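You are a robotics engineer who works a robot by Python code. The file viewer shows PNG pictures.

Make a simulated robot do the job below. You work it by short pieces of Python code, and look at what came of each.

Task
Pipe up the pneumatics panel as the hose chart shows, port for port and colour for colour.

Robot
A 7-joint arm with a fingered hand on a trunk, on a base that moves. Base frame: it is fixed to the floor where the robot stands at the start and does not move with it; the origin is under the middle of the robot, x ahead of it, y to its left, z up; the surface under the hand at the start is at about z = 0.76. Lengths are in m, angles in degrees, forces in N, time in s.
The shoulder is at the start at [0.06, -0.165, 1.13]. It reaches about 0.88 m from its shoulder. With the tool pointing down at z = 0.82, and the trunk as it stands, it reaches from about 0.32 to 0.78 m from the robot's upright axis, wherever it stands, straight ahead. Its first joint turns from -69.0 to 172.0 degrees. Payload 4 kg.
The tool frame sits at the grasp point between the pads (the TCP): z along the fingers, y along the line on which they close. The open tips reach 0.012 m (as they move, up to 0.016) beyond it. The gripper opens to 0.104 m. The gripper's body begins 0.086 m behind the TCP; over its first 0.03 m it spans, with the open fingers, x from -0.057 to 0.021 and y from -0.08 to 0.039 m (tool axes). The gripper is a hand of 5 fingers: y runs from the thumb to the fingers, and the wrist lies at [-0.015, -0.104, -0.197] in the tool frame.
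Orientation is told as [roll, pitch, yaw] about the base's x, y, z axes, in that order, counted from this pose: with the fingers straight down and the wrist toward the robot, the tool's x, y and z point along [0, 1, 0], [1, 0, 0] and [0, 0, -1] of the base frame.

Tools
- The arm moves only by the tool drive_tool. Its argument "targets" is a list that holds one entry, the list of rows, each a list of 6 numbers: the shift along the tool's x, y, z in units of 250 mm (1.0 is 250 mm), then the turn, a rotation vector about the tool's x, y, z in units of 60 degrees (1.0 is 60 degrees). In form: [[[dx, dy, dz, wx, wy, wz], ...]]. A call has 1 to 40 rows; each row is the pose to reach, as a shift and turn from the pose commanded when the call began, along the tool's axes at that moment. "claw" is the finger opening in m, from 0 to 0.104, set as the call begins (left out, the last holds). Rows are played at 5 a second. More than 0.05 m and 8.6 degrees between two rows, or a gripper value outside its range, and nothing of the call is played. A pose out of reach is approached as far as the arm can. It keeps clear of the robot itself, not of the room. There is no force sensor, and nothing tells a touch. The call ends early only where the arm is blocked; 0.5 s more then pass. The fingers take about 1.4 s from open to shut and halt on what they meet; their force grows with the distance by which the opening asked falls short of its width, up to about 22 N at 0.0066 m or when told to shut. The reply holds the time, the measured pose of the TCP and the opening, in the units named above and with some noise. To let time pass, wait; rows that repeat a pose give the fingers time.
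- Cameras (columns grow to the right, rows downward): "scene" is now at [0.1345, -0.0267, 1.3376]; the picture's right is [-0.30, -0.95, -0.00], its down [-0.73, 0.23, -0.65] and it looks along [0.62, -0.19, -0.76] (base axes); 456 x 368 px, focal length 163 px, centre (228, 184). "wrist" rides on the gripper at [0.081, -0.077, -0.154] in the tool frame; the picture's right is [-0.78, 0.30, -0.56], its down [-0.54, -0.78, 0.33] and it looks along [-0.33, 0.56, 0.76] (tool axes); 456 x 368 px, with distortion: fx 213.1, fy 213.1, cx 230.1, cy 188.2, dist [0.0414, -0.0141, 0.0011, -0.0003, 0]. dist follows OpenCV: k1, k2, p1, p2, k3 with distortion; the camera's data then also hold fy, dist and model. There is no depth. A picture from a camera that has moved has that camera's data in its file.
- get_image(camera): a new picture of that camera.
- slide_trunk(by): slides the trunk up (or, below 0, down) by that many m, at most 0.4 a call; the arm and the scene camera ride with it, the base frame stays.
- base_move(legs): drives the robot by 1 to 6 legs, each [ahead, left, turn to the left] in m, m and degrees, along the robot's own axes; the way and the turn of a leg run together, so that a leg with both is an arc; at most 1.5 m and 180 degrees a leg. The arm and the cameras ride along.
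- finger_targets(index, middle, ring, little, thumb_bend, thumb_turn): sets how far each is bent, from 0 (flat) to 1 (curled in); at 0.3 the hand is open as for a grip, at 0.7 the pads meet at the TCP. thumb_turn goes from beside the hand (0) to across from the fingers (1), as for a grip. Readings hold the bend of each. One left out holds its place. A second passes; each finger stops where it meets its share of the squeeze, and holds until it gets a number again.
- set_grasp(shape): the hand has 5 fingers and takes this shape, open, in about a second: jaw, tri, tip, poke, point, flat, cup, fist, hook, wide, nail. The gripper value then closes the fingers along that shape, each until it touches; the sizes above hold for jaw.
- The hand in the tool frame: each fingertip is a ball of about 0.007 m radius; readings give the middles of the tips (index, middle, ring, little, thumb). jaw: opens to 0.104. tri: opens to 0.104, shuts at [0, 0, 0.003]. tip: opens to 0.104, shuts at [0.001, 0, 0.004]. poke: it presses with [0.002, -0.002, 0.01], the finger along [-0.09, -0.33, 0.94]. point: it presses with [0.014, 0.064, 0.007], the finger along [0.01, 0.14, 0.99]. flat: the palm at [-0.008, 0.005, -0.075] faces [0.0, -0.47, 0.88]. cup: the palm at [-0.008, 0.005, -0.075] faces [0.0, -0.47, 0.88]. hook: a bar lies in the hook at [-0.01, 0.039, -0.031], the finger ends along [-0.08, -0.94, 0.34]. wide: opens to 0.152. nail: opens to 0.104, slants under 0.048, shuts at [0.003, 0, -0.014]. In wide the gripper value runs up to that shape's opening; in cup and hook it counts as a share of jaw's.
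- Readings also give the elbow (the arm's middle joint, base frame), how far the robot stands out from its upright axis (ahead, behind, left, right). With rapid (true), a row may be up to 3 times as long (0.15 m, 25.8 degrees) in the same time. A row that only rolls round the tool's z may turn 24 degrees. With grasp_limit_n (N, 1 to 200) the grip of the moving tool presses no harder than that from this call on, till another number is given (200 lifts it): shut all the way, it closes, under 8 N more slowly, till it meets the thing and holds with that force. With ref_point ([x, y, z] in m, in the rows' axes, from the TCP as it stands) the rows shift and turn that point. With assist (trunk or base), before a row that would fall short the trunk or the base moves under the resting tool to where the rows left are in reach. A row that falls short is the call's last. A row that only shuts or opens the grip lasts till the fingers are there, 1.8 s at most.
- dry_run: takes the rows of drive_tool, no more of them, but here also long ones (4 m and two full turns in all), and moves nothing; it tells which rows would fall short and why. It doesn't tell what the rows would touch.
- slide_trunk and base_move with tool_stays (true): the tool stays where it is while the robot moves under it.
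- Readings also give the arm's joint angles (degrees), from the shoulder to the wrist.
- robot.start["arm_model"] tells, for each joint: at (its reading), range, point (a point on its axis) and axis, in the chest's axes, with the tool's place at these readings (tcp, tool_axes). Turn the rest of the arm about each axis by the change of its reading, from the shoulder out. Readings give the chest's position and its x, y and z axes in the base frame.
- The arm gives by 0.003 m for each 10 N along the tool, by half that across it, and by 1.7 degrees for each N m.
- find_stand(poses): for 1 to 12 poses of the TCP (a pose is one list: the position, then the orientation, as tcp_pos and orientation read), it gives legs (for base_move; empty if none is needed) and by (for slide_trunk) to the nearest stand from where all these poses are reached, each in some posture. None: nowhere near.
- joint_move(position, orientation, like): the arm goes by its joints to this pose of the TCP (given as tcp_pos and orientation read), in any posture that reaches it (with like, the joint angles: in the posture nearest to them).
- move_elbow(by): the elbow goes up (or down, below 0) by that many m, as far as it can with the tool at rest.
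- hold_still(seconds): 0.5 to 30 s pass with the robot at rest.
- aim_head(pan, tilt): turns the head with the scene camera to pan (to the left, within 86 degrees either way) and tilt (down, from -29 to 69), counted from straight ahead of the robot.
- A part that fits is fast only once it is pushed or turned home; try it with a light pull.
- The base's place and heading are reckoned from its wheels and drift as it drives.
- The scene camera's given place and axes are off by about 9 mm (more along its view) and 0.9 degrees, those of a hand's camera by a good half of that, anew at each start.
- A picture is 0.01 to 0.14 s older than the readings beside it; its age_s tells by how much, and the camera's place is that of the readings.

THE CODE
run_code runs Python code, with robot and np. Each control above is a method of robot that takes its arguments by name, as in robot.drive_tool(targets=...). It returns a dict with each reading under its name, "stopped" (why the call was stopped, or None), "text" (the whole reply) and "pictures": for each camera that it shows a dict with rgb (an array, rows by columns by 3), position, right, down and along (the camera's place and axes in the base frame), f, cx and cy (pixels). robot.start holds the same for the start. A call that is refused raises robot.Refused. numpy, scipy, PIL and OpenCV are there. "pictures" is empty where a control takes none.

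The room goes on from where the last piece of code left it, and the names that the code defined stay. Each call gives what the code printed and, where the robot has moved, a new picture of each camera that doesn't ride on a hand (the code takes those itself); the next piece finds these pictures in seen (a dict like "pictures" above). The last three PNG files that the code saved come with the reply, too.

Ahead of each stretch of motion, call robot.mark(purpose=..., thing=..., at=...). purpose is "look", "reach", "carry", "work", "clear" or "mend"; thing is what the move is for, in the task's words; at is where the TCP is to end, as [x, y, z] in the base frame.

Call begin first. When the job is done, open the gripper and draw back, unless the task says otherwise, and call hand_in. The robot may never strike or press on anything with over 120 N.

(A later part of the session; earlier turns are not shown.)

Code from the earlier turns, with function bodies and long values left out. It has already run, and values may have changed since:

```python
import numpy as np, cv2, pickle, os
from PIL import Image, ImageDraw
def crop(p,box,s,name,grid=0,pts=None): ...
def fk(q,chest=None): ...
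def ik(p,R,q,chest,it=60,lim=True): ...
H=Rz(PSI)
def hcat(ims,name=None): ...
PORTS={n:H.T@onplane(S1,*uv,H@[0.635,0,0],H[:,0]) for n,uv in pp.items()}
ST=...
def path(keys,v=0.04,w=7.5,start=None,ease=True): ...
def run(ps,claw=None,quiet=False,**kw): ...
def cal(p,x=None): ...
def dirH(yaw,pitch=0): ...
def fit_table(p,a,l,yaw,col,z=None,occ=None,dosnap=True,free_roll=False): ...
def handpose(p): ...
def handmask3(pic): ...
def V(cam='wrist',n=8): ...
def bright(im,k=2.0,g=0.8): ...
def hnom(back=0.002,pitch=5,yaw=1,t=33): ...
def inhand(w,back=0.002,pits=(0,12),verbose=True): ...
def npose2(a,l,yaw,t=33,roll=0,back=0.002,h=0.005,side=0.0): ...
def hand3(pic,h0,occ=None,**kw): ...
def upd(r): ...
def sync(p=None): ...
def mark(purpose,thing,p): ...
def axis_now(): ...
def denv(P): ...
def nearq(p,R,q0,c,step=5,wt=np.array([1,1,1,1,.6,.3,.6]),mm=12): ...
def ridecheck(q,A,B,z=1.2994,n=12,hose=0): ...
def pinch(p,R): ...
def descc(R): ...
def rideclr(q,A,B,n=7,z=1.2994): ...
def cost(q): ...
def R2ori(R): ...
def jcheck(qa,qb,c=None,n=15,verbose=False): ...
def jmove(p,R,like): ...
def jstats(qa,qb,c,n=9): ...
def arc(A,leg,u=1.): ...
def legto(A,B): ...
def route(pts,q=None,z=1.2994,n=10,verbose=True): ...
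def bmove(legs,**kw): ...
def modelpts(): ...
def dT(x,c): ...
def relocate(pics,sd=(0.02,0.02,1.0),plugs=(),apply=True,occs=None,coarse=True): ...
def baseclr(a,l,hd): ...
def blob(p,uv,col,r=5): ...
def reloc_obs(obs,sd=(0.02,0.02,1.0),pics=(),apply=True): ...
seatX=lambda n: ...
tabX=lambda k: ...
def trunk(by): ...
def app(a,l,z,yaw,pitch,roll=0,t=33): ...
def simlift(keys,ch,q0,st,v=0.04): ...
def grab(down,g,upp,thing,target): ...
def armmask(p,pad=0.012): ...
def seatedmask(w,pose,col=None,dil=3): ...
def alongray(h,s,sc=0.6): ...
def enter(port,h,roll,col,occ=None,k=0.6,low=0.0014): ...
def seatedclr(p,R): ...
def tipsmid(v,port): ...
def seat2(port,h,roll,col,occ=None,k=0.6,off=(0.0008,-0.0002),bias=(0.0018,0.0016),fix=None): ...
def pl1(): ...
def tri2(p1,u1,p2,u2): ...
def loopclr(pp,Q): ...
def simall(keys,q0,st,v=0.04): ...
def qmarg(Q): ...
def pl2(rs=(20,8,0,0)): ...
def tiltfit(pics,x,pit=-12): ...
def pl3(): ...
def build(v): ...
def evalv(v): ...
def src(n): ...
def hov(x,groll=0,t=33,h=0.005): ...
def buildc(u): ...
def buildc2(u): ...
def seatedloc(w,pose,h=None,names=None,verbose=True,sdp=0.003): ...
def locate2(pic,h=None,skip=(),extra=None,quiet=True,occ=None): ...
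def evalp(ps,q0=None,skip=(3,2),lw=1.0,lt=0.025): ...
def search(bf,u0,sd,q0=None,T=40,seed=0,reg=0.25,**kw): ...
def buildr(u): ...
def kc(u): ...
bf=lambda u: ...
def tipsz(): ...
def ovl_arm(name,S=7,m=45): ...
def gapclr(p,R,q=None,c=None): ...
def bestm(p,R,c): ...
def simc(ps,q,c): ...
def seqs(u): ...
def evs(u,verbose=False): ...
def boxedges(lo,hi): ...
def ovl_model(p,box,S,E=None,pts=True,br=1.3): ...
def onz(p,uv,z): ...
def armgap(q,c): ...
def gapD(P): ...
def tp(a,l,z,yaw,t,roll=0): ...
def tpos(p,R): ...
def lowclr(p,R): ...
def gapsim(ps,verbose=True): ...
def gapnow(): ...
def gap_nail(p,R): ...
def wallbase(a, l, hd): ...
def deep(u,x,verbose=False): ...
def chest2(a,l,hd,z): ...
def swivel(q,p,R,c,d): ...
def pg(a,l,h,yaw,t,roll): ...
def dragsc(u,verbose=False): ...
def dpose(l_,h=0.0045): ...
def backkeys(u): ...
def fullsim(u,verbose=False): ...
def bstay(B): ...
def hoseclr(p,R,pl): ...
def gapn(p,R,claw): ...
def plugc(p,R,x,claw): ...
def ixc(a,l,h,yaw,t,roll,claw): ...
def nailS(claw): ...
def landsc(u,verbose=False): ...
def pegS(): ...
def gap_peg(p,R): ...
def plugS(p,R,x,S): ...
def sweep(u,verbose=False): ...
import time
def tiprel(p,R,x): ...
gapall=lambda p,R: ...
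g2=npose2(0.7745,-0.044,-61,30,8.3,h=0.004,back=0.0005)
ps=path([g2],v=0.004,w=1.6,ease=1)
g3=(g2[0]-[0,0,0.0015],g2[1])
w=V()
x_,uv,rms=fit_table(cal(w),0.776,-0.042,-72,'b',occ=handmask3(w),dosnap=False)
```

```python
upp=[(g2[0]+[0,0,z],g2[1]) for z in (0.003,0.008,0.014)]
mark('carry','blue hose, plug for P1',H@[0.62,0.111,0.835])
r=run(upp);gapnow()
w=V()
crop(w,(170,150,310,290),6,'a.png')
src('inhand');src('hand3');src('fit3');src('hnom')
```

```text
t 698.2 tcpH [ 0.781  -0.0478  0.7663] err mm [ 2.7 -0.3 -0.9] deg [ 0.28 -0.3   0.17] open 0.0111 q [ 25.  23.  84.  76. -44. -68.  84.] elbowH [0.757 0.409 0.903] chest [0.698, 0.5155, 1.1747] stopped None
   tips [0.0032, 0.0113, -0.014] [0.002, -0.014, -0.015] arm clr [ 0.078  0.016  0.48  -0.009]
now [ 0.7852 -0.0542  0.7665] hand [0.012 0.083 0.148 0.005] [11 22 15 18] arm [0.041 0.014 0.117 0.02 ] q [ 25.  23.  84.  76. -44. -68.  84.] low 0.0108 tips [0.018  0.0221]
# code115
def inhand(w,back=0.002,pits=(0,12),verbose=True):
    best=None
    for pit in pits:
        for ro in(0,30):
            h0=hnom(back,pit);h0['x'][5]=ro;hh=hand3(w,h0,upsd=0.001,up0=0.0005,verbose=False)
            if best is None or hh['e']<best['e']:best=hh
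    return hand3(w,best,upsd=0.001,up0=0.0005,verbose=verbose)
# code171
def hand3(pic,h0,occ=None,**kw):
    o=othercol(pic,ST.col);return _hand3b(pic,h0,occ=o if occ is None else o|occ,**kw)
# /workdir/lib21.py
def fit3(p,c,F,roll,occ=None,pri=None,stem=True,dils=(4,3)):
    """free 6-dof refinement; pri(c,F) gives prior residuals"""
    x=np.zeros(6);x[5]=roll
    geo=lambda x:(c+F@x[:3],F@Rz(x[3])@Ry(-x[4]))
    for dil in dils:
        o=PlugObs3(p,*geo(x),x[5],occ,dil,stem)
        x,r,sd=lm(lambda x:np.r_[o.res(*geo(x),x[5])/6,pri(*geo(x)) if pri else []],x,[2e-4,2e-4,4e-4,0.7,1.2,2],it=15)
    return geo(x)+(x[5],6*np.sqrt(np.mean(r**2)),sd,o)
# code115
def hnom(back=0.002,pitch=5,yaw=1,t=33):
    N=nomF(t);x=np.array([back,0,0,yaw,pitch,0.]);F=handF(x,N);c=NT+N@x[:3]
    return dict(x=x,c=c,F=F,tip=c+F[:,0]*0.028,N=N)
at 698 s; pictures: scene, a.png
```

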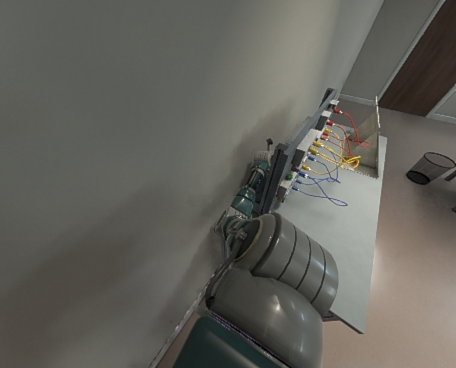

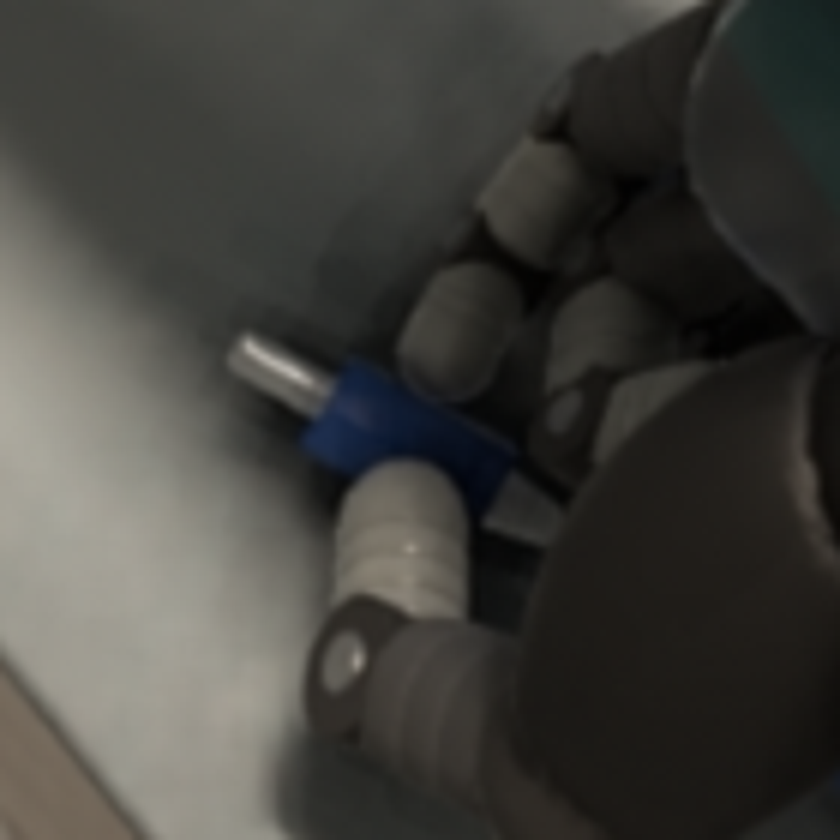

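```python
sync(w)
best=None
for yw in (-15,-5):
  for pit in (0,15):
    for ro in (0,30):
        h0=hnom(0.001,pit,yw);h0['x'][5]=ro;hh=hand3(w,h0,upsd=0.002,up0=0.0,verbose=False)
        print(hh['x'].round(4),round(hh['e'],2))
        if best is None or hh['e']<best['e']:best=hh
hb=best
for n in ['_hand3b','nomF','handF','fullsim','chest2','trunk','bmove','route','bstay','legto','wallbase','baseclr','chest_at','axis_now','travel']:
    try:
        print('#####',n); src(n)
    except Exception as e: print(n,'ERR',e)
```

```text
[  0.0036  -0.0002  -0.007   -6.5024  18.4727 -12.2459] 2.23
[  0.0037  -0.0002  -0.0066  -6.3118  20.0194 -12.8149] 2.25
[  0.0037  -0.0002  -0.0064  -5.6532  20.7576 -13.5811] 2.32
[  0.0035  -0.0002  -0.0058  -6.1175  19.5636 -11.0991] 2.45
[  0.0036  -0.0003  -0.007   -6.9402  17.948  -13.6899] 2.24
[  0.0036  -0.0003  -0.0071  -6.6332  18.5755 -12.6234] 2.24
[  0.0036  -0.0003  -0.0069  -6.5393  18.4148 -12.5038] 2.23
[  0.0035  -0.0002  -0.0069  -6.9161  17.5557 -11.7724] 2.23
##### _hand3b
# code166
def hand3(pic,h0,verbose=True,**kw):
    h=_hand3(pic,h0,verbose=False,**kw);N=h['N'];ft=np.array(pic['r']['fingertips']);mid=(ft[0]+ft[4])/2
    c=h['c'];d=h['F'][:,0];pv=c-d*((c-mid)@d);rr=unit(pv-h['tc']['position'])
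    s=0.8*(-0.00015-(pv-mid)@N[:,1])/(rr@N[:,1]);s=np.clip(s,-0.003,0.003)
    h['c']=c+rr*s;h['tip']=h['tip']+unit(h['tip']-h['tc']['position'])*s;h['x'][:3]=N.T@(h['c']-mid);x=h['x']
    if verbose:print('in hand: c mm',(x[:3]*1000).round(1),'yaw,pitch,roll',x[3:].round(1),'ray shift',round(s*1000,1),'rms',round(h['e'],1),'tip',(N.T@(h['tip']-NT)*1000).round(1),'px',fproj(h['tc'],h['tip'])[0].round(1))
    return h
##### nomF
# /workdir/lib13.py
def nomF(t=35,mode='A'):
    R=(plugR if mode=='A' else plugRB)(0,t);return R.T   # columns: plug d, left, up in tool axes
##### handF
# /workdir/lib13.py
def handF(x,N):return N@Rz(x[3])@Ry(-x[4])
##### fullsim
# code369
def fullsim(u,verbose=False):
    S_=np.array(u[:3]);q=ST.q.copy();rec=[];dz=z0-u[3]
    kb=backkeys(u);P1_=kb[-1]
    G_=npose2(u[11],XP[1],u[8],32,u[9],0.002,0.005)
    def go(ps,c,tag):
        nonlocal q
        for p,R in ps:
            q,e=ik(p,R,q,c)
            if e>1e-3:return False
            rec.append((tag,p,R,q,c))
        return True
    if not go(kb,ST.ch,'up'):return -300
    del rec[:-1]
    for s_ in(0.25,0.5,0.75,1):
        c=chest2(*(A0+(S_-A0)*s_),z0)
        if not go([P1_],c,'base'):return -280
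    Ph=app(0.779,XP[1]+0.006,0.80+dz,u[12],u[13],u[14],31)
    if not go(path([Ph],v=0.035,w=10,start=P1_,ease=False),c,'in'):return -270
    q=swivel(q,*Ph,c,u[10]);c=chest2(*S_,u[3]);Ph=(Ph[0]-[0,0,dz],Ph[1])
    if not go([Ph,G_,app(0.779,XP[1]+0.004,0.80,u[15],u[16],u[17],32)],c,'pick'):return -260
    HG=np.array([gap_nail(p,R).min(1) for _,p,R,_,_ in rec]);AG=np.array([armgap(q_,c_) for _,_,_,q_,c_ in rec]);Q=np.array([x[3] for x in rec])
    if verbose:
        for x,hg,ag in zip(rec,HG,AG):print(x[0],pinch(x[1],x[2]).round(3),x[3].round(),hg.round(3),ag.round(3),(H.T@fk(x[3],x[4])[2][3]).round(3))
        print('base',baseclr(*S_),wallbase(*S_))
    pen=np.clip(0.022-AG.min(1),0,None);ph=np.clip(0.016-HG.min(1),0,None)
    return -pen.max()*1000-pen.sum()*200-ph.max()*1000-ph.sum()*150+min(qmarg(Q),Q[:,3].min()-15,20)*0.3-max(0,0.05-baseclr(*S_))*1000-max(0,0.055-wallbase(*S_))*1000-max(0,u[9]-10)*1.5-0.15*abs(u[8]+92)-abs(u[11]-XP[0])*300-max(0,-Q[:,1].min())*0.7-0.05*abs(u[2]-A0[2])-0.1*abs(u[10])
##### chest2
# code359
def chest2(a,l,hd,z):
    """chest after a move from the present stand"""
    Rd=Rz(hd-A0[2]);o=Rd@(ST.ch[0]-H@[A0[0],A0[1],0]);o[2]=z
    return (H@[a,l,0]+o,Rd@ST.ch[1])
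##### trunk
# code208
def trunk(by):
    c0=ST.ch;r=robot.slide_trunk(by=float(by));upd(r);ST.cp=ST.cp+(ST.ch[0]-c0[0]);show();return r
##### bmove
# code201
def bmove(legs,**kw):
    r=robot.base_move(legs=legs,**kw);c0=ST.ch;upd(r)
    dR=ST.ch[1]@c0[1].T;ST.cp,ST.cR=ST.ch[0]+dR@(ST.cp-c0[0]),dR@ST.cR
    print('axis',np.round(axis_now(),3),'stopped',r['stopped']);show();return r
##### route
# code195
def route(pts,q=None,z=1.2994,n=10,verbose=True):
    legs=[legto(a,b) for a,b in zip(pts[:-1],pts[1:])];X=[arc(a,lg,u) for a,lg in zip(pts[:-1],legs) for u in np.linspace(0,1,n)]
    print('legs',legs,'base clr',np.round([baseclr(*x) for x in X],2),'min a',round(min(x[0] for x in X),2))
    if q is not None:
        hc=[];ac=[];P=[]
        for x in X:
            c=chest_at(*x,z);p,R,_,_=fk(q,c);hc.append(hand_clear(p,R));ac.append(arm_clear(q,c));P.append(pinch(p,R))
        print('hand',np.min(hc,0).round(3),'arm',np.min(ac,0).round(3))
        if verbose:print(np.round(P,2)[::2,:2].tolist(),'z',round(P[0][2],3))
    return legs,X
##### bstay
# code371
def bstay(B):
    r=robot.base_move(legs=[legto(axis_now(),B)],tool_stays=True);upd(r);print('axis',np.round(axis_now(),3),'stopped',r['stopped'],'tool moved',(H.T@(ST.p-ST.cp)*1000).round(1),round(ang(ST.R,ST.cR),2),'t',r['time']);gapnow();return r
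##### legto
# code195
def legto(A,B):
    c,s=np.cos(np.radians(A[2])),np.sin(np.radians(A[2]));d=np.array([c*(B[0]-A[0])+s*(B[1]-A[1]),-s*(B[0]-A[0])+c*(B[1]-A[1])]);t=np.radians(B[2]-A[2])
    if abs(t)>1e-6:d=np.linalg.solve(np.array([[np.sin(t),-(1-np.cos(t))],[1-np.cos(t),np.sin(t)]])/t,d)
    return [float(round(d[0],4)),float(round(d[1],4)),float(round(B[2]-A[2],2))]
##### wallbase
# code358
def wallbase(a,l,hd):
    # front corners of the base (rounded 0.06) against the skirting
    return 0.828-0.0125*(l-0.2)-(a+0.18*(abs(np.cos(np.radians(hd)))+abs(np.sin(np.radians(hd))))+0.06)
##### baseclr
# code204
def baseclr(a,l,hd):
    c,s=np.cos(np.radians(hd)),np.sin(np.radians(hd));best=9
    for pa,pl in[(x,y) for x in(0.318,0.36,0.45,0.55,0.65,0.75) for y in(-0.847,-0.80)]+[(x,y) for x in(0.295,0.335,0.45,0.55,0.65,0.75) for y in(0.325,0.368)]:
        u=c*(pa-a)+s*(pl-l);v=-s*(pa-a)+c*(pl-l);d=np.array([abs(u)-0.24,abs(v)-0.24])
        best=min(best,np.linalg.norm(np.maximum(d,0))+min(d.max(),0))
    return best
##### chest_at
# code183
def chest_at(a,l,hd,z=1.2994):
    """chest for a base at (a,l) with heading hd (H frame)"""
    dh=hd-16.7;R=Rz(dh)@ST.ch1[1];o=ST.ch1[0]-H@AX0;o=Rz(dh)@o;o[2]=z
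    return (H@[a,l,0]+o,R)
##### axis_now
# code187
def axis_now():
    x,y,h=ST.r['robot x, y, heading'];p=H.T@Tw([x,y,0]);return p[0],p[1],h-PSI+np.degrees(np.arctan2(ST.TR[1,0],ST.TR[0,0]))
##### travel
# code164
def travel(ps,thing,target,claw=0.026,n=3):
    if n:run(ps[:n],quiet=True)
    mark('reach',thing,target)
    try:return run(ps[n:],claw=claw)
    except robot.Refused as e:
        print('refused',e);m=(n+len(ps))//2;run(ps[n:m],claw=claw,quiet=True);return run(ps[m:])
at 698 s; pictures: none, as the robot has not moved
```

```python
src('view')
import re
Ws=sorted([k for k in globals() if re.fullmatch(r'W\d+',k)],key=lambda k:int(k[1:]))
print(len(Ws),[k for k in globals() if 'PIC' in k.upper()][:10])
try:print(len(PICS),list(PICS)[-5:])
except Exception as e:print(e)
```

```text
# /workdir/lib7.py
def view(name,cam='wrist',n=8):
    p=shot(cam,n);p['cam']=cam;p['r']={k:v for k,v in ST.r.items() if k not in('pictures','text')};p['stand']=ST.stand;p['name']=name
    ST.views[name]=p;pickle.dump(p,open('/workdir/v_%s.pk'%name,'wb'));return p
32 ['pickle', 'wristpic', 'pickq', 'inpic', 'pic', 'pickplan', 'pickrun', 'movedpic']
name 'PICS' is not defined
at 698 s; pictures: none, as the robot has not moved
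```

```python
L_=[(k,v['r']['time'],v['r']['opening']) for k,v in ST.views.items() if v['cam']=='wrist' and 0.008<v['r']['opening']<0.0135]
print(L_[-70:])
```

```text
Traceback (most recent call last):
  File "code404", line 1, in <module>
    L_=[(k,v['r']['time'],v['r']['opening']) for k,v in ST.views.items() if v['cam']=='wrist' and 0.008<v['r']['opening']<0.0135]
                                                                                                        ~^^^^^
KeyError: 'r'
at 698 s; pictures: none, as the robot has not moved
```

```python
L_=[(k,v['r']['time'],v['r']['opening']) for k,v in ST.views.items() if v.get('cam')=='wrist' and 'r' in v and 0.008<v['r']['opening']<0.0135]
print(L_[-70:])
```

```text
Traceback (most recent call last):
  File "code405", line 1, in <module>
    L_=[(k,v['r']['time'],v['r']['opening']) for k,v in ST.views.items() if v.get('cam')=='wrist' and 'r' in v and 0.008<v['r']['opening']<0.0135]
                                                                                                                         ~~~~~~^^^^^^^^^^^
KeyError: 'opening'
at 698 s; pictures: none, as the robot has not moved
```

```python
L_=[(k,v['r']['time'],v['r']['opening']) for k,v in ST.views.items() if v.get('cam')=='wrist' and 0.008<v.get('r',{}).get('opening',0)<0.0135]
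print(L_[-110:])
```

```text
[('W15', 43.3, 0.0095), ('W16', 45.2, 0.0083), ('W19', 54.7, 0.0113), ('W20', 56.2, 0.0101), ('W21', 60.5, 0.0102), ('W22', 62.0, 0.0103), ('W23', 63.7, 0.0107), ('W24', 65.3, 0.0092), ('W25', 66.6, 0.0088), ('W26', 67.7, 0.0092), ('W27', 68.9, 0.0082), ('W44', 88.3, 0.0132), ('W45', 92.6, 0.0109), ('W46', 96.5, 0.0103), ('W47', 98.6, 0.0089), ('W50', 106.0, 0.009), ('W51', 107.5, 0.0101), ('W68', 144.8, 0.0124), ('W71', 144.8, 0.0124), ('W72', 153.9, 0.0133), ('W78', 167.3, 0.0089), ('W102', 227.7, 0.0081), ('W106', 233.2, 0.0084), ('W128', 287.3, 0.0081), ('W129', 288.1, 0.0081), ('W151', 350.0, 0.0098), ('W152', 357.7, 0.0093), ('W156', 372.0, 0.0093), ('W164', 403.8, 0.0082), ('W165', 405.1, 0.0082), ('W176', 432.3, 0.0096), ('W177', 433.3, 0.0096), ('W178', 436.7, 0.0086), ('W179', 438.9, 0.0081), ('W181', 441.2, 0.0081), ('W182', 444.5, 0.0087), ('W183', 446.1, 0.0087), ('W188', 463.0, 0.0085), ('W189', 464.9, 0.0085), ('W191', 470.3, 0.0081), ('W192', 471.6, 0.0081), ('W203', 503.7, 0.0085), ('W213', 519.0, 0.0082), ('W225', 548.2, 0.0081), ('W228', 548.2, 0.0081), ('W245', 589.9, 0.0099), ('W246', 592.4, 0.0099), ('W247', 594.4, 0.0092), ('W248', 595.7, 0.0093), ('W253', 614.5, 0.0081), ('W264', 644.8, 0.0115), ('W288', 698.2, 0.0111)]
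at 698 s; pictures: none, as the robot has not moved
```

```python
ims=[]
for k in ('W151','W156','W176','W245','W106','W288'):
    v=ST.views[k];im=bright(crop(v,(185,170,285,270),4,None),1.3);ImageDraw.Draw(im).text((5,5),k+' %s %s'%(v['r']['opening'],v['r']['fingertips'][0]+v['r']['fingertips'][4]),fill=(255,255,0));ims.append(im)
A=Image.new('RGB',(1200,800))
for i,im in enumerate(ims):A.paste(im,(i%3*400,i//3*400))
A.save('a.png')
for k,col in (('W151','b'),('W176','y'),('W245','r'),('W106','b')):
    ST.col=col
    try:print(k,end=' ');inhand(ST.views[k])
    except Exception as e:print(e)
ST.col='b'
```

```text
W151 in hand: c mm [ 1.3 -0.1 -0.5] yaw,pitch,roll [  1.5   5.5 -13.5] ray shift 0.5 rms 2.4 tip [30.2  1.4  2.9] px [207.1 210.4]
W176 in hand: c mm [ 2.6 -0.  -0. ] yaw,pitch,roll [  2.8   9.7 -15.8] ray shift 0.0 rms 2.9 tip [31.2  2.6  5.8] px [205.2 209.6]
W245 in hand: c mm [ 3.8 -0.3  1.5] yaw,pitch,roll [ 2.3  5.6 -1.3] ray shift -2.4 rms 3.9 tip [32.2  2.4  5.6] px [204.2 209.1]
W106 in hand: c mm [ 2.  -0.1 -6.6] yaw,pitch,roll [-6.8 20.7 15.4] ray shift -0.0 rms 2.2 tip [28.7 -1.5  4.7] px [209.9 206.9]
at 698 s; pictures: a.png
```

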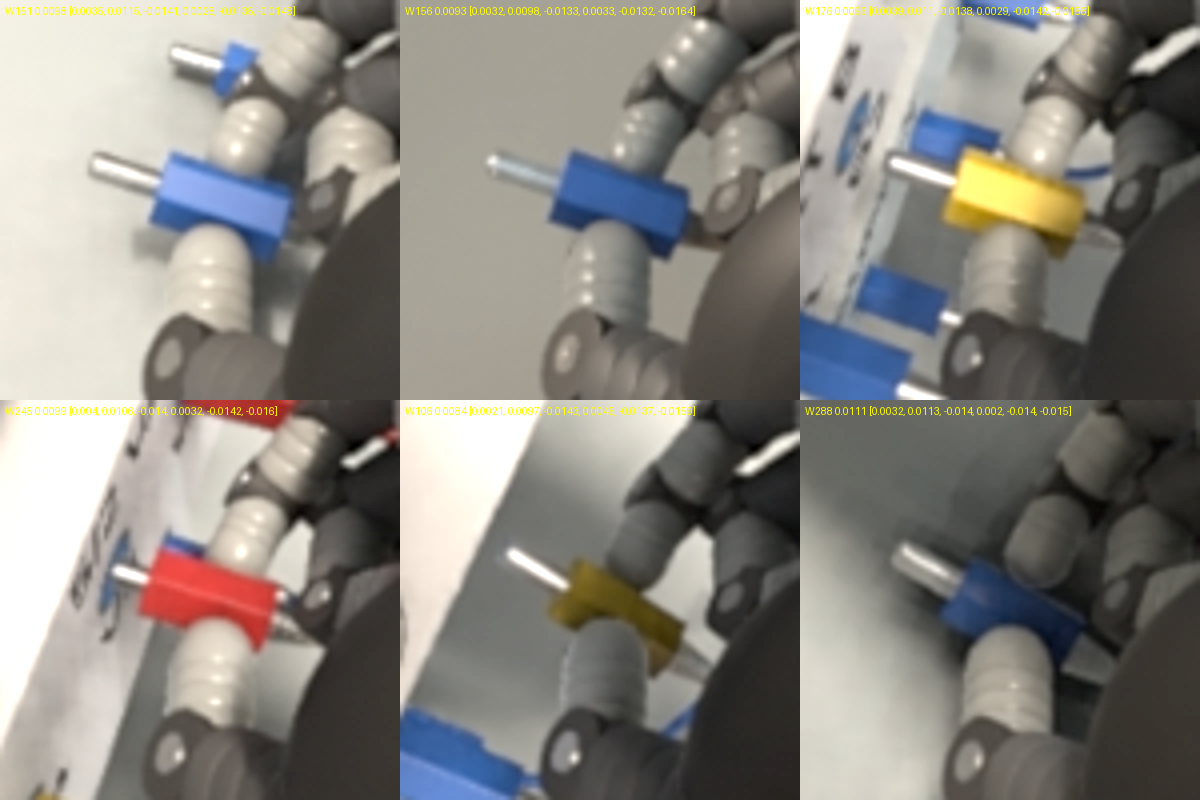

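```python
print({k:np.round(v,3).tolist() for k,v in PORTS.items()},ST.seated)
for n in ['hand_clear','arm_clear','swivel','qmarg','pinch','search','evalp','margin','loopclr']:
    try:
        print('#####',n); src(n)
    except Exception as e: print(n,'ERR',e)
print((H.T@fk(ST.q,ST.ch)[2].T).T.round(3) if hasattr(fk(ST.q,ST.ch)[2],'T') else [ (H.T@x).round(3) for x in fk(ST.q,ST.ch)[2]])
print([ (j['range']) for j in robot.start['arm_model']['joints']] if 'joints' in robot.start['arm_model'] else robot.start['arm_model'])
```

```text
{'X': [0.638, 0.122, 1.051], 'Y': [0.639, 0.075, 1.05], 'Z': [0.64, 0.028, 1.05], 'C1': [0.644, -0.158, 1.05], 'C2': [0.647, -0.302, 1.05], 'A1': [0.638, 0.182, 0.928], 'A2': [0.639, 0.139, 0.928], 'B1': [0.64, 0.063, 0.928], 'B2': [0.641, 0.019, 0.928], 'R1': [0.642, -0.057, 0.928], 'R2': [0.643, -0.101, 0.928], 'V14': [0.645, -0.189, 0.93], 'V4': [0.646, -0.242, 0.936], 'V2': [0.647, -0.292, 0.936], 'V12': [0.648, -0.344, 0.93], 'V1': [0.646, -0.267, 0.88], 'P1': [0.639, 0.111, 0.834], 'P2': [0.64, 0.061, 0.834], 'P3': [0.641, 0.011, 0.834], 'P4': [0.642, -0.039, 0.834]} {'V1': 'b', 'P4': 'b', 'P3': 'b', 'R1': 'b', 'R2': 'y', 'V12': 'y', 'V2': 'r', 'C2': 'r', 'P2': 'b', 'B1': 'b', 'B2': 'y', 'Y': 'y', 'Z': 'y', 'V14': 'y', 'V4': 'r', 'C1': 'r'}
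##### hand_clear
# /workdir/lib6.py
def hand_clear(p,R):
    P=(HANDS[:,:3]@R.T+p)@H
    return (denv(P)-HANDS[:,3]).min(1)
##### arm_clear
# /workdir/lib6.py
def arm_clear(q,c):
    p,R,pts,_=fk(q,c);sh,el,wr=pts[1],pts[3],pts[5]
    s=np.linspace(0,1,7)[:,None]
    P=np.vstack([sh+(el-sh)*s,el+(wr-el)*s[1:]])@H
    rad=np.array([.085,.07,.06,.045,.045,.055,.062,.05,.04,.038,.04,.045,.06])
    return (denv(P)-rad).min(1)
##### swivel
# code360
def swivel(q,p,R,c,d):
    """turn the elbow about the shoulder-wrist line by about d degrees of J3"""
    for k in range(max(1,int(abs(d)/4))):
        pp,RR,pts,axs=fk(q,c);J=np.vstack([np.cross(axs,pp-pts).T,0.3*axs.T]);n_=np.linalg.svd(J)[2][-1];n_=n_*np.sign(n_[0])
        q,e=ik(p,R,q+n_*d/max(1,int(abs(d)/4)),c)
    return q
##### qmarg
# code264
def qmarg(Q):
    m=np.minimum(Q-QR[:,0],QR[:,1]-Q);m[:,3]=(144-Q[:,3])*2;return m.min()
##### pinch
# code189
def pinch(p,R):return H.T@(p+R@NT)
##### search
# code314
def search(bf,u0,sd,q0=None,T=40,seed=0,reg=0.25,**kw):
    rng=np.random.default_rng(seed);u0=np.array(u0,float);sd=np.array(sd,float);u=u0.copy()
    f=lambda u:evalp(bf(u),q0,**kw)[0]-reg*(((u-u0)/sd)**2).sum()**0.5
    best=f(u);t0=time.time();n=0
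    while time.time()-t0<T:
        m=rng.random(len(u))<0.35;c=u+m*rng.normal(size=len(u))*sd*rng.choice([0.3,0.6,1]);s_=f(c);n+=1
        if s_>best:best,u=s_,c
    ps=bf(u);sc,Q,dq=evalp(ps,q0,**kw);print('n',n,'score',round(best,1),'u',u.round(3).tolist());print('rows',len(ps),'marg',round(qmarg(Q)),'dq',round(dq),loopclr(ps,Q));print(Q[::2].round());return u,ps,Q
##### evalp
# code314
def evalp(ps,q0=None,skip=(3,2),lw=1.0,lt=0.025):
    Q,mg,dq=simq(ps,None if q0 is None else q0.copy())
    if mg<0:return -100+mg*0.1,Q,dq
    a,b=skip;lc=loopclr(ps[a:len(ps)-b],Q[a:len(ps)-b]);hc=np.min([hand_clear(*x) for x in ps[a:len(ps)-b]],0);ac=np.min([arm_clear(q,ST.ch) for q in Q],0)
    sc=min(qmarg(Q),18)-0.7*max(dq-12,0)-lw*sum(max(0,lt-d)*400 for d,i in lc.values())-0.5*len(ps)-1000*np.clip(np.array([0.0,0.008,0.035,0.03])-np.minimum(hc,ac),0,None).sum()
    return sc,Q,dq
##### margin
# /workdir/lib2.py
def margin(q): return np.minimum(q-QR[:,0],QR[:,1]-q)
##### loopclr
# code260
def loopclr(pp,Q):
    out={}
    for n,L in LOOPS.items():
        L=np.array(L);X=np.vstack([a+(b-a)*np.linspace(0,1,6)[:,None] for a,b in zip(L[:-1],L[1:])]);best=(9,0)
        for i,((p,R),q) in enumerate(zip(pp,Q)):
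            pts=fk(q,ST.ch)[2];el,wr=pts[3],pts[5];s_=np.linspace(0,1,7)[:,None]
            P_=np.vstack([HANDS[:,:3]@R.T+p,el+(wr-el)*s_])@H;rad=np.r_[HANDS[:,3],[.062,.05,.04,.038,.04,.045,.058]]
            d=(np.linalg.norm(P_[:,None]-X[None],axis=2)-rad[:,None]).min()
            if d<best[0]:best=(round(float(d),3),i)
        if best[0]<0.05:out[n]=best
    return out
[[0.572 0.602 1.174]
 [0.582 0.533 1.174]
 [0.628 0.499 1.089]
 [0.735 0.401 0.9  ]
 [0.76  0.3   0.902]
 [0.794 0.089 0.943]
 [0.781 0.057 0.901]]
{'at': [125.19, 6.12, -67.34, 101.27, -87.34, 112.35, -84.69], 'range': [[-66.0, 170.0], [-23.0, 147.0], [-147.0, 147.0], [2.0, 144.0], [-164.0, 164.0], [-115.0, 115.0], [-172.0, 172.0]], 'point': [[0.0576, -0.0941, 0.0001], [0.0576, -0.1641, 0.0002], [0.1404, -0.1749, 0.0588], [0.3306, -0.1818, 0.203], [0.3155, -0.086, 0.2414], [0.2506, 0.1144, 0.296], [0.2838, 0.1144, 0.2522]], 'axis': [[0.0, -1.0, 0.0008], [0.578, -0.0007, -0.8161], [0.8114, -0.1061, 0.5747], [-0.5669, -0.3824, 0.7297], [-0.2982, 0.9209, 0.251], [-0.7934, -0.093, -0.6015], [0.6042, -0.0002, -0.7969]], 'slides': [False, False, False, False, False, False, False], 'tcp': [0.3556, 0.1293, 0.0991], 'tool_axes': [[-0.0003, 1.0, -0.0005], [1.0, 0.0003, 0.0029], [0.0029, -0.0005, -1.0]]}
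at 698 s; pictures: none, as the robot has not moved
```

```python
gapall=lambda p,R:gapn(p,R,0.012)
A0=np.array(axis_now());z0=ST.ch[0][2];print(A0,z0,pinch(ST.cp,ST.cR))
def upsim(u,verbose=False,dz=0.225):
    K1=app(u[0],u[1],0.81,u[2],u[3],u[4],30);K2=app(u[5],u[6],0.875,u[7],u[8],u[9],30)
    p1=path([K1,K2],v=0.02,w=6,ease=False);q=ST.q.copy();rec=[]
    def go(ps,c,tag):
        nonlocal q
        for p,R in ps:
            q,e=ik(p,R,q,c)
            if e>1e-3:return False
            rec.append((tag,p,R,q,c))
        return True
    if not go(p1,ST.ch,'up'):return -300
    n1=len(rec)
    for s_ in (0.33,0.66,1):
        c=(ST.ch[0]+[0,0,dz*s_],ST.ch[1]);rec.append(('trunk',K2[0]+[0,0,dz*s_],K2[1],q,c))
    K3=app(u[10],u[11],1.20,u[12],u[13],u[14],30);K4=app(u[15],u[16],1.31,u[17],u[18],u[19],30)
    p3=path([K3,K4],v=0.035,w=8,ease=False,start=(K2[0]+[0,0,dz],K2[1]))
    if not go(p3,c,'out'):return -280
    HG=np.array([gapall(p,R).min(1) for _,p,R,_,_ in rec]);AG_=np.array([armgap(q_,c_) for _,_,_,q_,c_ in rec]);Q=np.array([x[3] for x in rec])
    if verbose:
        for x,hg,ag in zip(rec,HG,AG_):print(x[0],pinch(x[1],x[2]).round(3),x[3].round(),hg.round(3),ag.round(3),(H.T@fk(x[3],x[4])[2][3]).round(3))
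        return K1,K2,K3,K4,rec
    pen=np.clip(0.025-AG_.min(1),0,None)[1:];ph=np.clip(0.02-HG.min(1),0,None)[1:]
    return -pen.max()*1000-pen.sum()*200-ph.max()*1000-ph.sum()*200+min(qmarg(Q),Q[:,3].min()-15,20)*0.3-0.1*(abs(u[3]-6)+abs(u[8]-25)+abs(u[13]-48)+abs(u[18]-58))-30*(abs(u[5]-0.775)+abs(u[10]-0.775)+abs(u[15]-0.775))+15*u[16]-0.04*(abs(u[4])+abs(u[9])+abs(u[14])+abs(u[19]))
def rs(f,u0,sd,T=40,seed=0):
    rng=np.random.default_rng(seed);u=np.array(u0,float);sd=np.array(sd,float);best=f(u);t0=time.time();n=0
    while time.time()-t0<T:
        m=rng.random(len(u))<0.25;c=u+m*rng.normal(size=len(u))*sd*rng.choice([0.15,0.4,1]);s_=f(c);n+=1
        if s_>best:best,u=s_,c
    print(n,round(best,1),u.round(3).tolist());return u
u0=[0.776,-0.04,-72,6,19, 0.778,-0.035,-75,25,22, 0.778,-0.02,-68,48,15, 0.775,0.0,-62,58,10]
sd=[.004,.01,4,4,4]+[.005,.015,4,5,4]+[.008,.02,6,6,6]+[.01,.03,8,6,8]
uu=rs(upsim,u0,sd,T=80)
K1,K2,K3,K4,rec=upsim(uu,True)
```

```text
[0.4981 0.6932 8.3526] 1.1747 [ 0.7758 -0.0402  0.7778]
862 -20.0 [0.778, -0.026, -67.737, 2.936, 15.591, 0.783, 0.011, -73.686, 24.224, 18.933, 0.772, -0.053, -62.644, 47.194, 8.224, 0.776, 0.024, -42.103, 58.333, 0.861]
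up [ 0.777 -0.033  0.795] [ 28.  23.  85.  80. -44. -71.  86.] [0.014 0.076 0.146 0.009] [0.048 0.02  0.128 0.018] [0.748 0.407 0.905]
up [ 0.778 -0.024  0.813] [ 30.  21.  85.  85. -43. -73.  87.] [0.016 0.065 0.145 0.014] [0.051 0.021 0.139 0.021] [0.757 0.416 0.906]
up [ 0.779 -0.015  0.83 ] [ 31.  19.  85.  90. -42. -72.  88.] [0.018 0.049 0.142 0.018] [0.049 0.019 0.148 0.023] [0.763 0.43  0.904]
up [ 0.781 -0.006  0.847] [ 31.  16.  85.  96. -42. -70.  90.] [0.018 0.033 0.139 0.019] [0.049 0.018 0.156 0.02 ] [0.766 0.449 0.9  ]
up [0.782 0.003 0.862] [ 31.  12.  84. 100. -42. -66.  93.] [0.019 0.023 0.135 0.019] [0.05  0.02  0.158 0.02 ] [0.765 0.47  0.894]
up [0.783 0.011 0.875] [ 30.   9.  84. 104. -43. -61.  96.] [0.02  0.019 0.131 0.018] [0.051 0.021 0.158 0.024] [0.761 0.489 0.888]
trunk [0.783 0.011 0.949] [ 30.   9.  84. 104. -43. -61.  96.] [0.02  0.019 0.19  0.018] [0.051 0.021 0.23  0.024] [0.761 0.489 0.962]
trunk [0.783 0.011 1.024] [ 30.   9.  84. 104. -43. -61.  96.] [0.02  0.026 0.256 0.018] [0.053 0.023 0.299 0.024] [0.761 0.489 1.036]
trunk [0.783 0.011 1.1  ] [ 30.   9.  84. 104. -43. -61.  96.] [0.025 0.067 0.327 0.018] [0.086 0.068 0.368 0.024] [0.761 0.489 1.113]
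out [ 0.78  -0.014  1.121] [ 29.  11.  83. 102. -42. -55.  98.] [0.021 0.075 0.35  0.022] [0.079 0.061 0.361 0.028] [0.753 0.476 1.11 ]
out [ 0.776 -0.034  1.146] [ 27.  13.  83. 100. -42. -49. 100.] [0.022 0.081 0.376 0.026] [0.074 0.056 0.353 0.034] [0.744 0.463 1.107]
out [ 0.774 -0.049  1.175] [ 24.  14.  82. 100. -40. -44. 101.] [0.033 0.083 0.4   0.035] [0.067 0.053 0.347 0.042] [0.733 0.452 1.104]
out [ 0.772 -0.053  1.207] [ 21.  16.  82. 102. -34. -42.  98.] [0.056 0.093 0.422 0.047] [0.062 0.053 0.337 0.057] [0.716 0.442 1.099]
out [ 0.772 -0.044  1.239] [ 17.  16.  81. 107. -26. -43.  95.] [0.081 0.105 0.44  0.049] [0.063 0.06  0.329 0.073] [0.696 0.437 1.093]
out [ 0.773 -0.026  1.266] [ 14.  15.  80. 112. -19. -45.  93.] [0.105 0.119 0.457 0.049] [0.071 0.072 0.324 0.086] [0.678 0.438 1.086]
out [ 0.774 -0.002  1.29 ] [ 11.  14.  79. 118. -15. -47.  92.] [0.127 0.133 0.472 0.049] [0.083 0.086 0.322 0.096] [0.663 0.442 1.081]
out [0.776 0.024 1.31 ] [  9.  13.  78. 123. -11. -49.  91.] [0.146 0.146 0.487 0.048] [0.098 0.101 0.322 0.104] [0.652 0.448 1.077]
at 698 s; pictures: none, as the robot has not moved
```

```python
K2=app(0.782,0.0,0.875,-73.5,24,19,30)
pU=path([K1,K2],v=0.02,w=6,ease=1)
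Q,wo=gapsim(pU)
run(pU[:4],claw=0.0,grasp_limit_n=15);gapnow()
w=V();hb=inhand(w,pits=(12,22))
crop(w,(130,120,330,320),5,'a.png')
```

```text
[ 0.785 -0.047  0.772] [ 27.  23.  85.  78. -44. -69.  85.] [0.012 0.078 0.146 0.009] [0.044 0.018 0.121 0.019] 0.015
[ 0.786 -0.041  0.788] [ 29.  22.  85.  82. -44. -72.  87.] [0.015 0.073 0.145 0.01 ] [0.05  0.021 0.132 0.018] 0.028
[ 0.787 -0.034  0.805] [ 30.  21.  85.  86. -43. -73.  87.] [0.016 0.062 0.145 0.015] [0.05  0.02  0.141 0.022] 0.041
[ 0.788 -0.029  0.822] [ 31.  19.  85.  91. -42. -72.  88.] [0.018 0.049 0.144 0.018] [0.049 0.018 0.149 0.023] 0.054
[ 0.789 -0.023  0.839] [ 31.  16.  85.  95. -42. -70.  90.] [0.018 0.035 0.142 0.02 ] [0.048 0.018 0.155 0.02 ] 0.066
[ 0.79  -0.019  0.853] [ 31.  13.  85.  99. -42. -66.  92.] [0.018 0.025 0.14  0.02 ] [0.048 0.019 0.158 0.021] 0.075
[ 0.791 -0.016  0.864] [ 31.  11.  84. 101. -42. -62.  94.] [0.018 0.02  0.139 0.02 ] [0.049 0.019 0.157 0.023] 0.081
[ 0.791 -0.015  0.869] [ 30.  10.  84. 102. -42. -61.  95.] [0.019 0.019 0.138 0.02 ] [0.049 0.019 0.156 0.025] 0.083
marg 33 dq 5 worst 0.0088 every row is in reach
t 699.6 tcpH [ 0.7855 -0.0245  0.8207] err mm [ 0.2 -2.7  0.3] deg [-0.11  0.27  0.09] open 0.0091 q [ 30.  19.  85.  90. -42. -72.  88.] elbowH [0.783 0.436 0.904] chest [0.6982, 0.5157, 1.1748] stopped None
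   tips [0.0039, 0.011, -0.0138] [0.002, -0.014, -0.015] arm clr [0.086 0.014 0.495 0.001]
now [ 0.7885 -0.0313  0.822 ] hand [0.018 0.051 0.146 0.018] [10 22 12 22] arm [0.047 0.017 0.147 0.025] q [ 30.  19.  85.  90. -42. -72.  88.] low 0.0541 tips [0.0697 0.0772]
in hand: c mm [ 3.2 -0.1 -5.1] yaw,pitch,roll [-2.8 22.3 -6.7] ray shift 0.8 rms 1.9 tip [30.  -0.2  6.2] px [207.8 206.9]
at 700 s; pictures: scene, a.png
```

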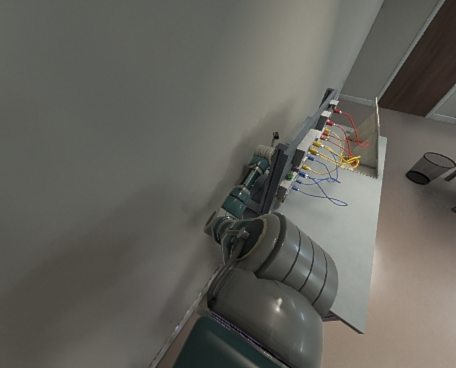

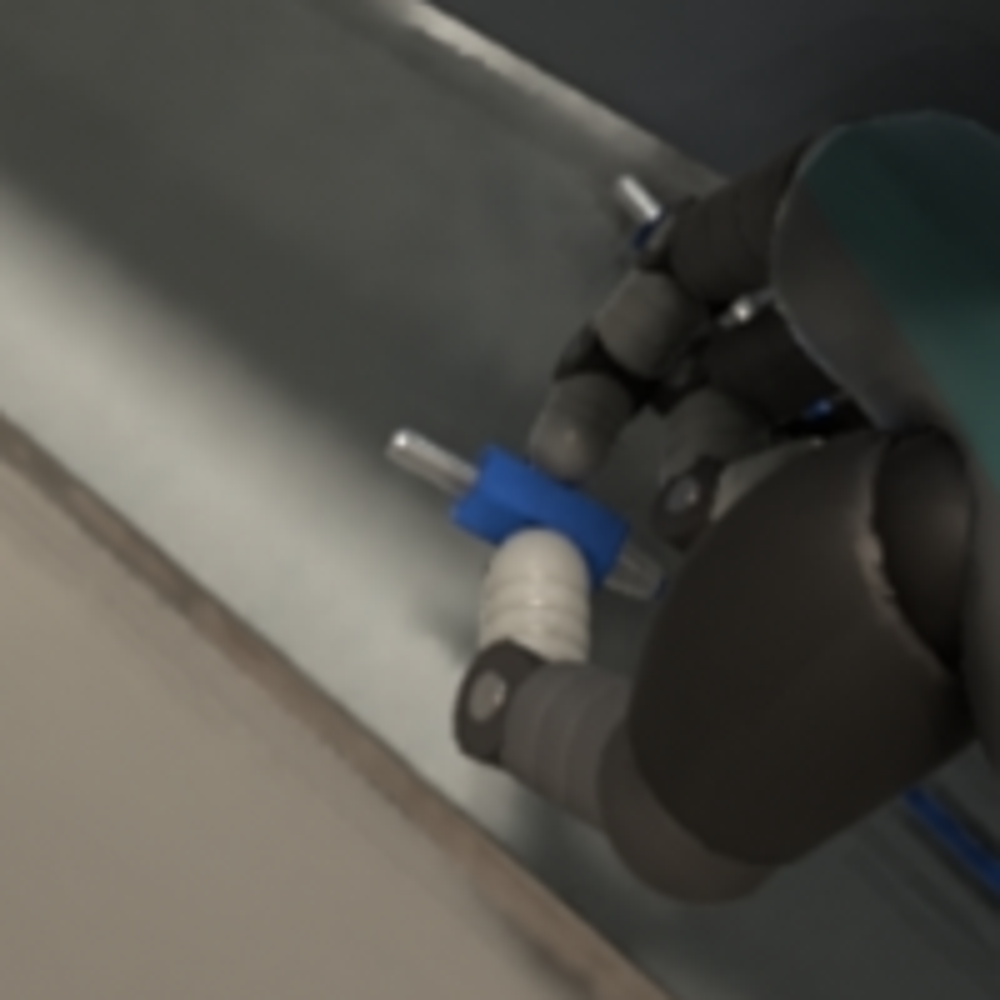

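```python
run(pU[4:]);gapnow()
for dz_ in (0,0.05,0.1,0.15,0.2,0.225):
    c=(ST.ch[0]+[0,0,dz_],ST.ch[1]);print(dz_,gapall(ST.p+[0,0,dz_],ST.R).min(1).round(3),armgap(ST.q,c).round(3))
w=V();hb=inhand(w,pits=(12,22))
ovl_model(w,np.array((0,0,456,368)),2.2,E=[],pts=False).save('a.png')
print(ST.r['text'])
```

```text
t 700.7 tcpH [ 0.7889 -0.0103  0.8664] err mm [ 0.2 -1.7  0.8] deg [-0.07 -0.03  0.25] open 0.009 q [ 30.  11.  84. 102. -41. -61.  95.] elbowH [0.78  0.485 0.89 ] chest [0.6989, 0.5165, 1.1752] stopped None
   tips [0.0039, 0.011, -0.0138] [0.002, -0.014, -0.015] arm clr [0.094 0.007 0.538 0.003]
now [ 0.7914 -0.0166  0.8697] hand [0.019 0.018 0.14  0.021] [10 22 12 22] arm [0.048 0.018 0.158 0.025] q [ 30.  11.  84. 102. -41. -61.  95.] low 0.084 tips [0.1135 0.1201]
0 [0.019 0.018 0.14  0.021] [0.048 0.018 0.158 0.025]
0.05 [0.019 0.018 0.179 0.021] [0.048 0.018 0.207 0.025]
0.1 [0.019 0.018 0.22  0.021] [0.048 0.018 0.253 0.025]
0.15 [0.019 0.027 0.264 0.021] [0.049 0.022 0.298 0.025]
0.2 [0.019 0.055 0.309 0.021] [0.067 0.046 0.342 0.025]
0.225 [0.024 0.072 0.332 0.021] [0.083 0.065 0.365 0.025]
in hand: c mm [ 3.1 -0.2 -4.9] yaw,pitch,roll [-3.6 19.7 -3.4] ray shift 0.5 rms 2.1 tip [30.3 -0.7  5.2] px [207.7 206.9]
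time: 700.7
tcp_pos: [0.7718, -0.2351, 0.8664]
orientation: [55.3, 17.3, -172.0]
opening: 0.009
shape: nail
bend: [0.74, 1.0, 1.0, 1.0, 0.5, 1.0]
fingertips: [[0.0039, 0.011, -0.0138], [-0.0078, -0.0023, -0.0582], [-0.0246, -0.0055, -0.0652], [-0.0366, -0.0052, -0.0701], [0.002, -0.014, -0.015]]
joint angles: [30.1, 10.8, 84.1, 101.6, -41.1, -60.8, 95.1]
elbow: [0.8852, 0.2432, 0.8898]
joints allow a turn about the tool's z of: [220.0, -360.0]
trunk travel left (down, up): [-0.67, 0.24]
robot x, y, heading: [0.6961, 0.5223, -8.4]
stands out: [0.295, 0.24, 0.24, 0.747]
chest position: [0.6989, 0.5165, 1.1752]
chest axes: [[0.9889, -0.1485, -0.0012], [0.1485, 0.9889, 0.0035], [0.0006, -0.0036, 1.0]]
head pan, tilt: [-61.9, 48.0]
at 701 s; pictures: scene, a.png
```

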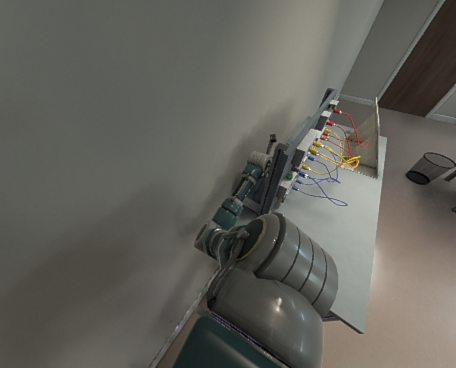

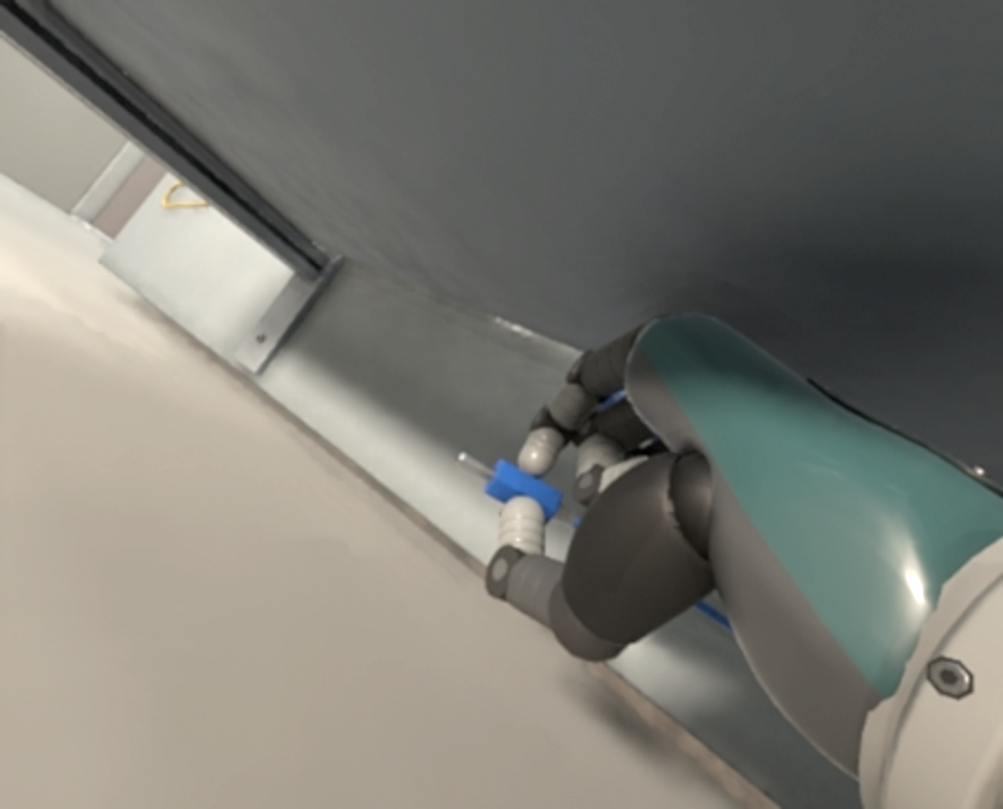

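```python
r=trunk(0.225);gapnow()
w=V();hb=inhand(w,pits=(12,22))
s=V('scene')
hcat([crop(w,(0,0,456,368),1.5,None),crop(s,(180,60,400,290),2.4,None)],'a.png')
```

```text
t 703.9 tcpH [ 0.7898 -0.0107  1.091 ] err mm [ 0.5 -1.9  0.1] deg [ 0.05 -0.08  0.28] open 0.009 q [ 30.  11.  84. 102. -41. -61.  96.] elbowH [0.777 0.483 1.114] chest [0.6993, 0.5161, 1.4005] stopped None
   tips [0.0039, 0.011, -0.0138] [0.002, -0.014, -0.015] arm clr [0.302 0.066 0.569 0.003]
now [ 0.7923 -0.0171  1.0943] hand [0.025 0.072 0.332 0.02 ] [11 16 11 22] arm [0.082 0.063 0.364 0.027] q [ 30.  11.  84. 102. -41. -61.  96.] low 0.3087 tips [0.3381 0.3447]
in hand: c mm [ 3.2 -0.2 -4.6] yaw,pitch,roll [-3.9 19.7 -3.2] ray shift 0.8 rms 2.1 tip [30.4 -0.8  5.5] px [207.6 206.6]
at 704 s; pictures: scene, a.png
```

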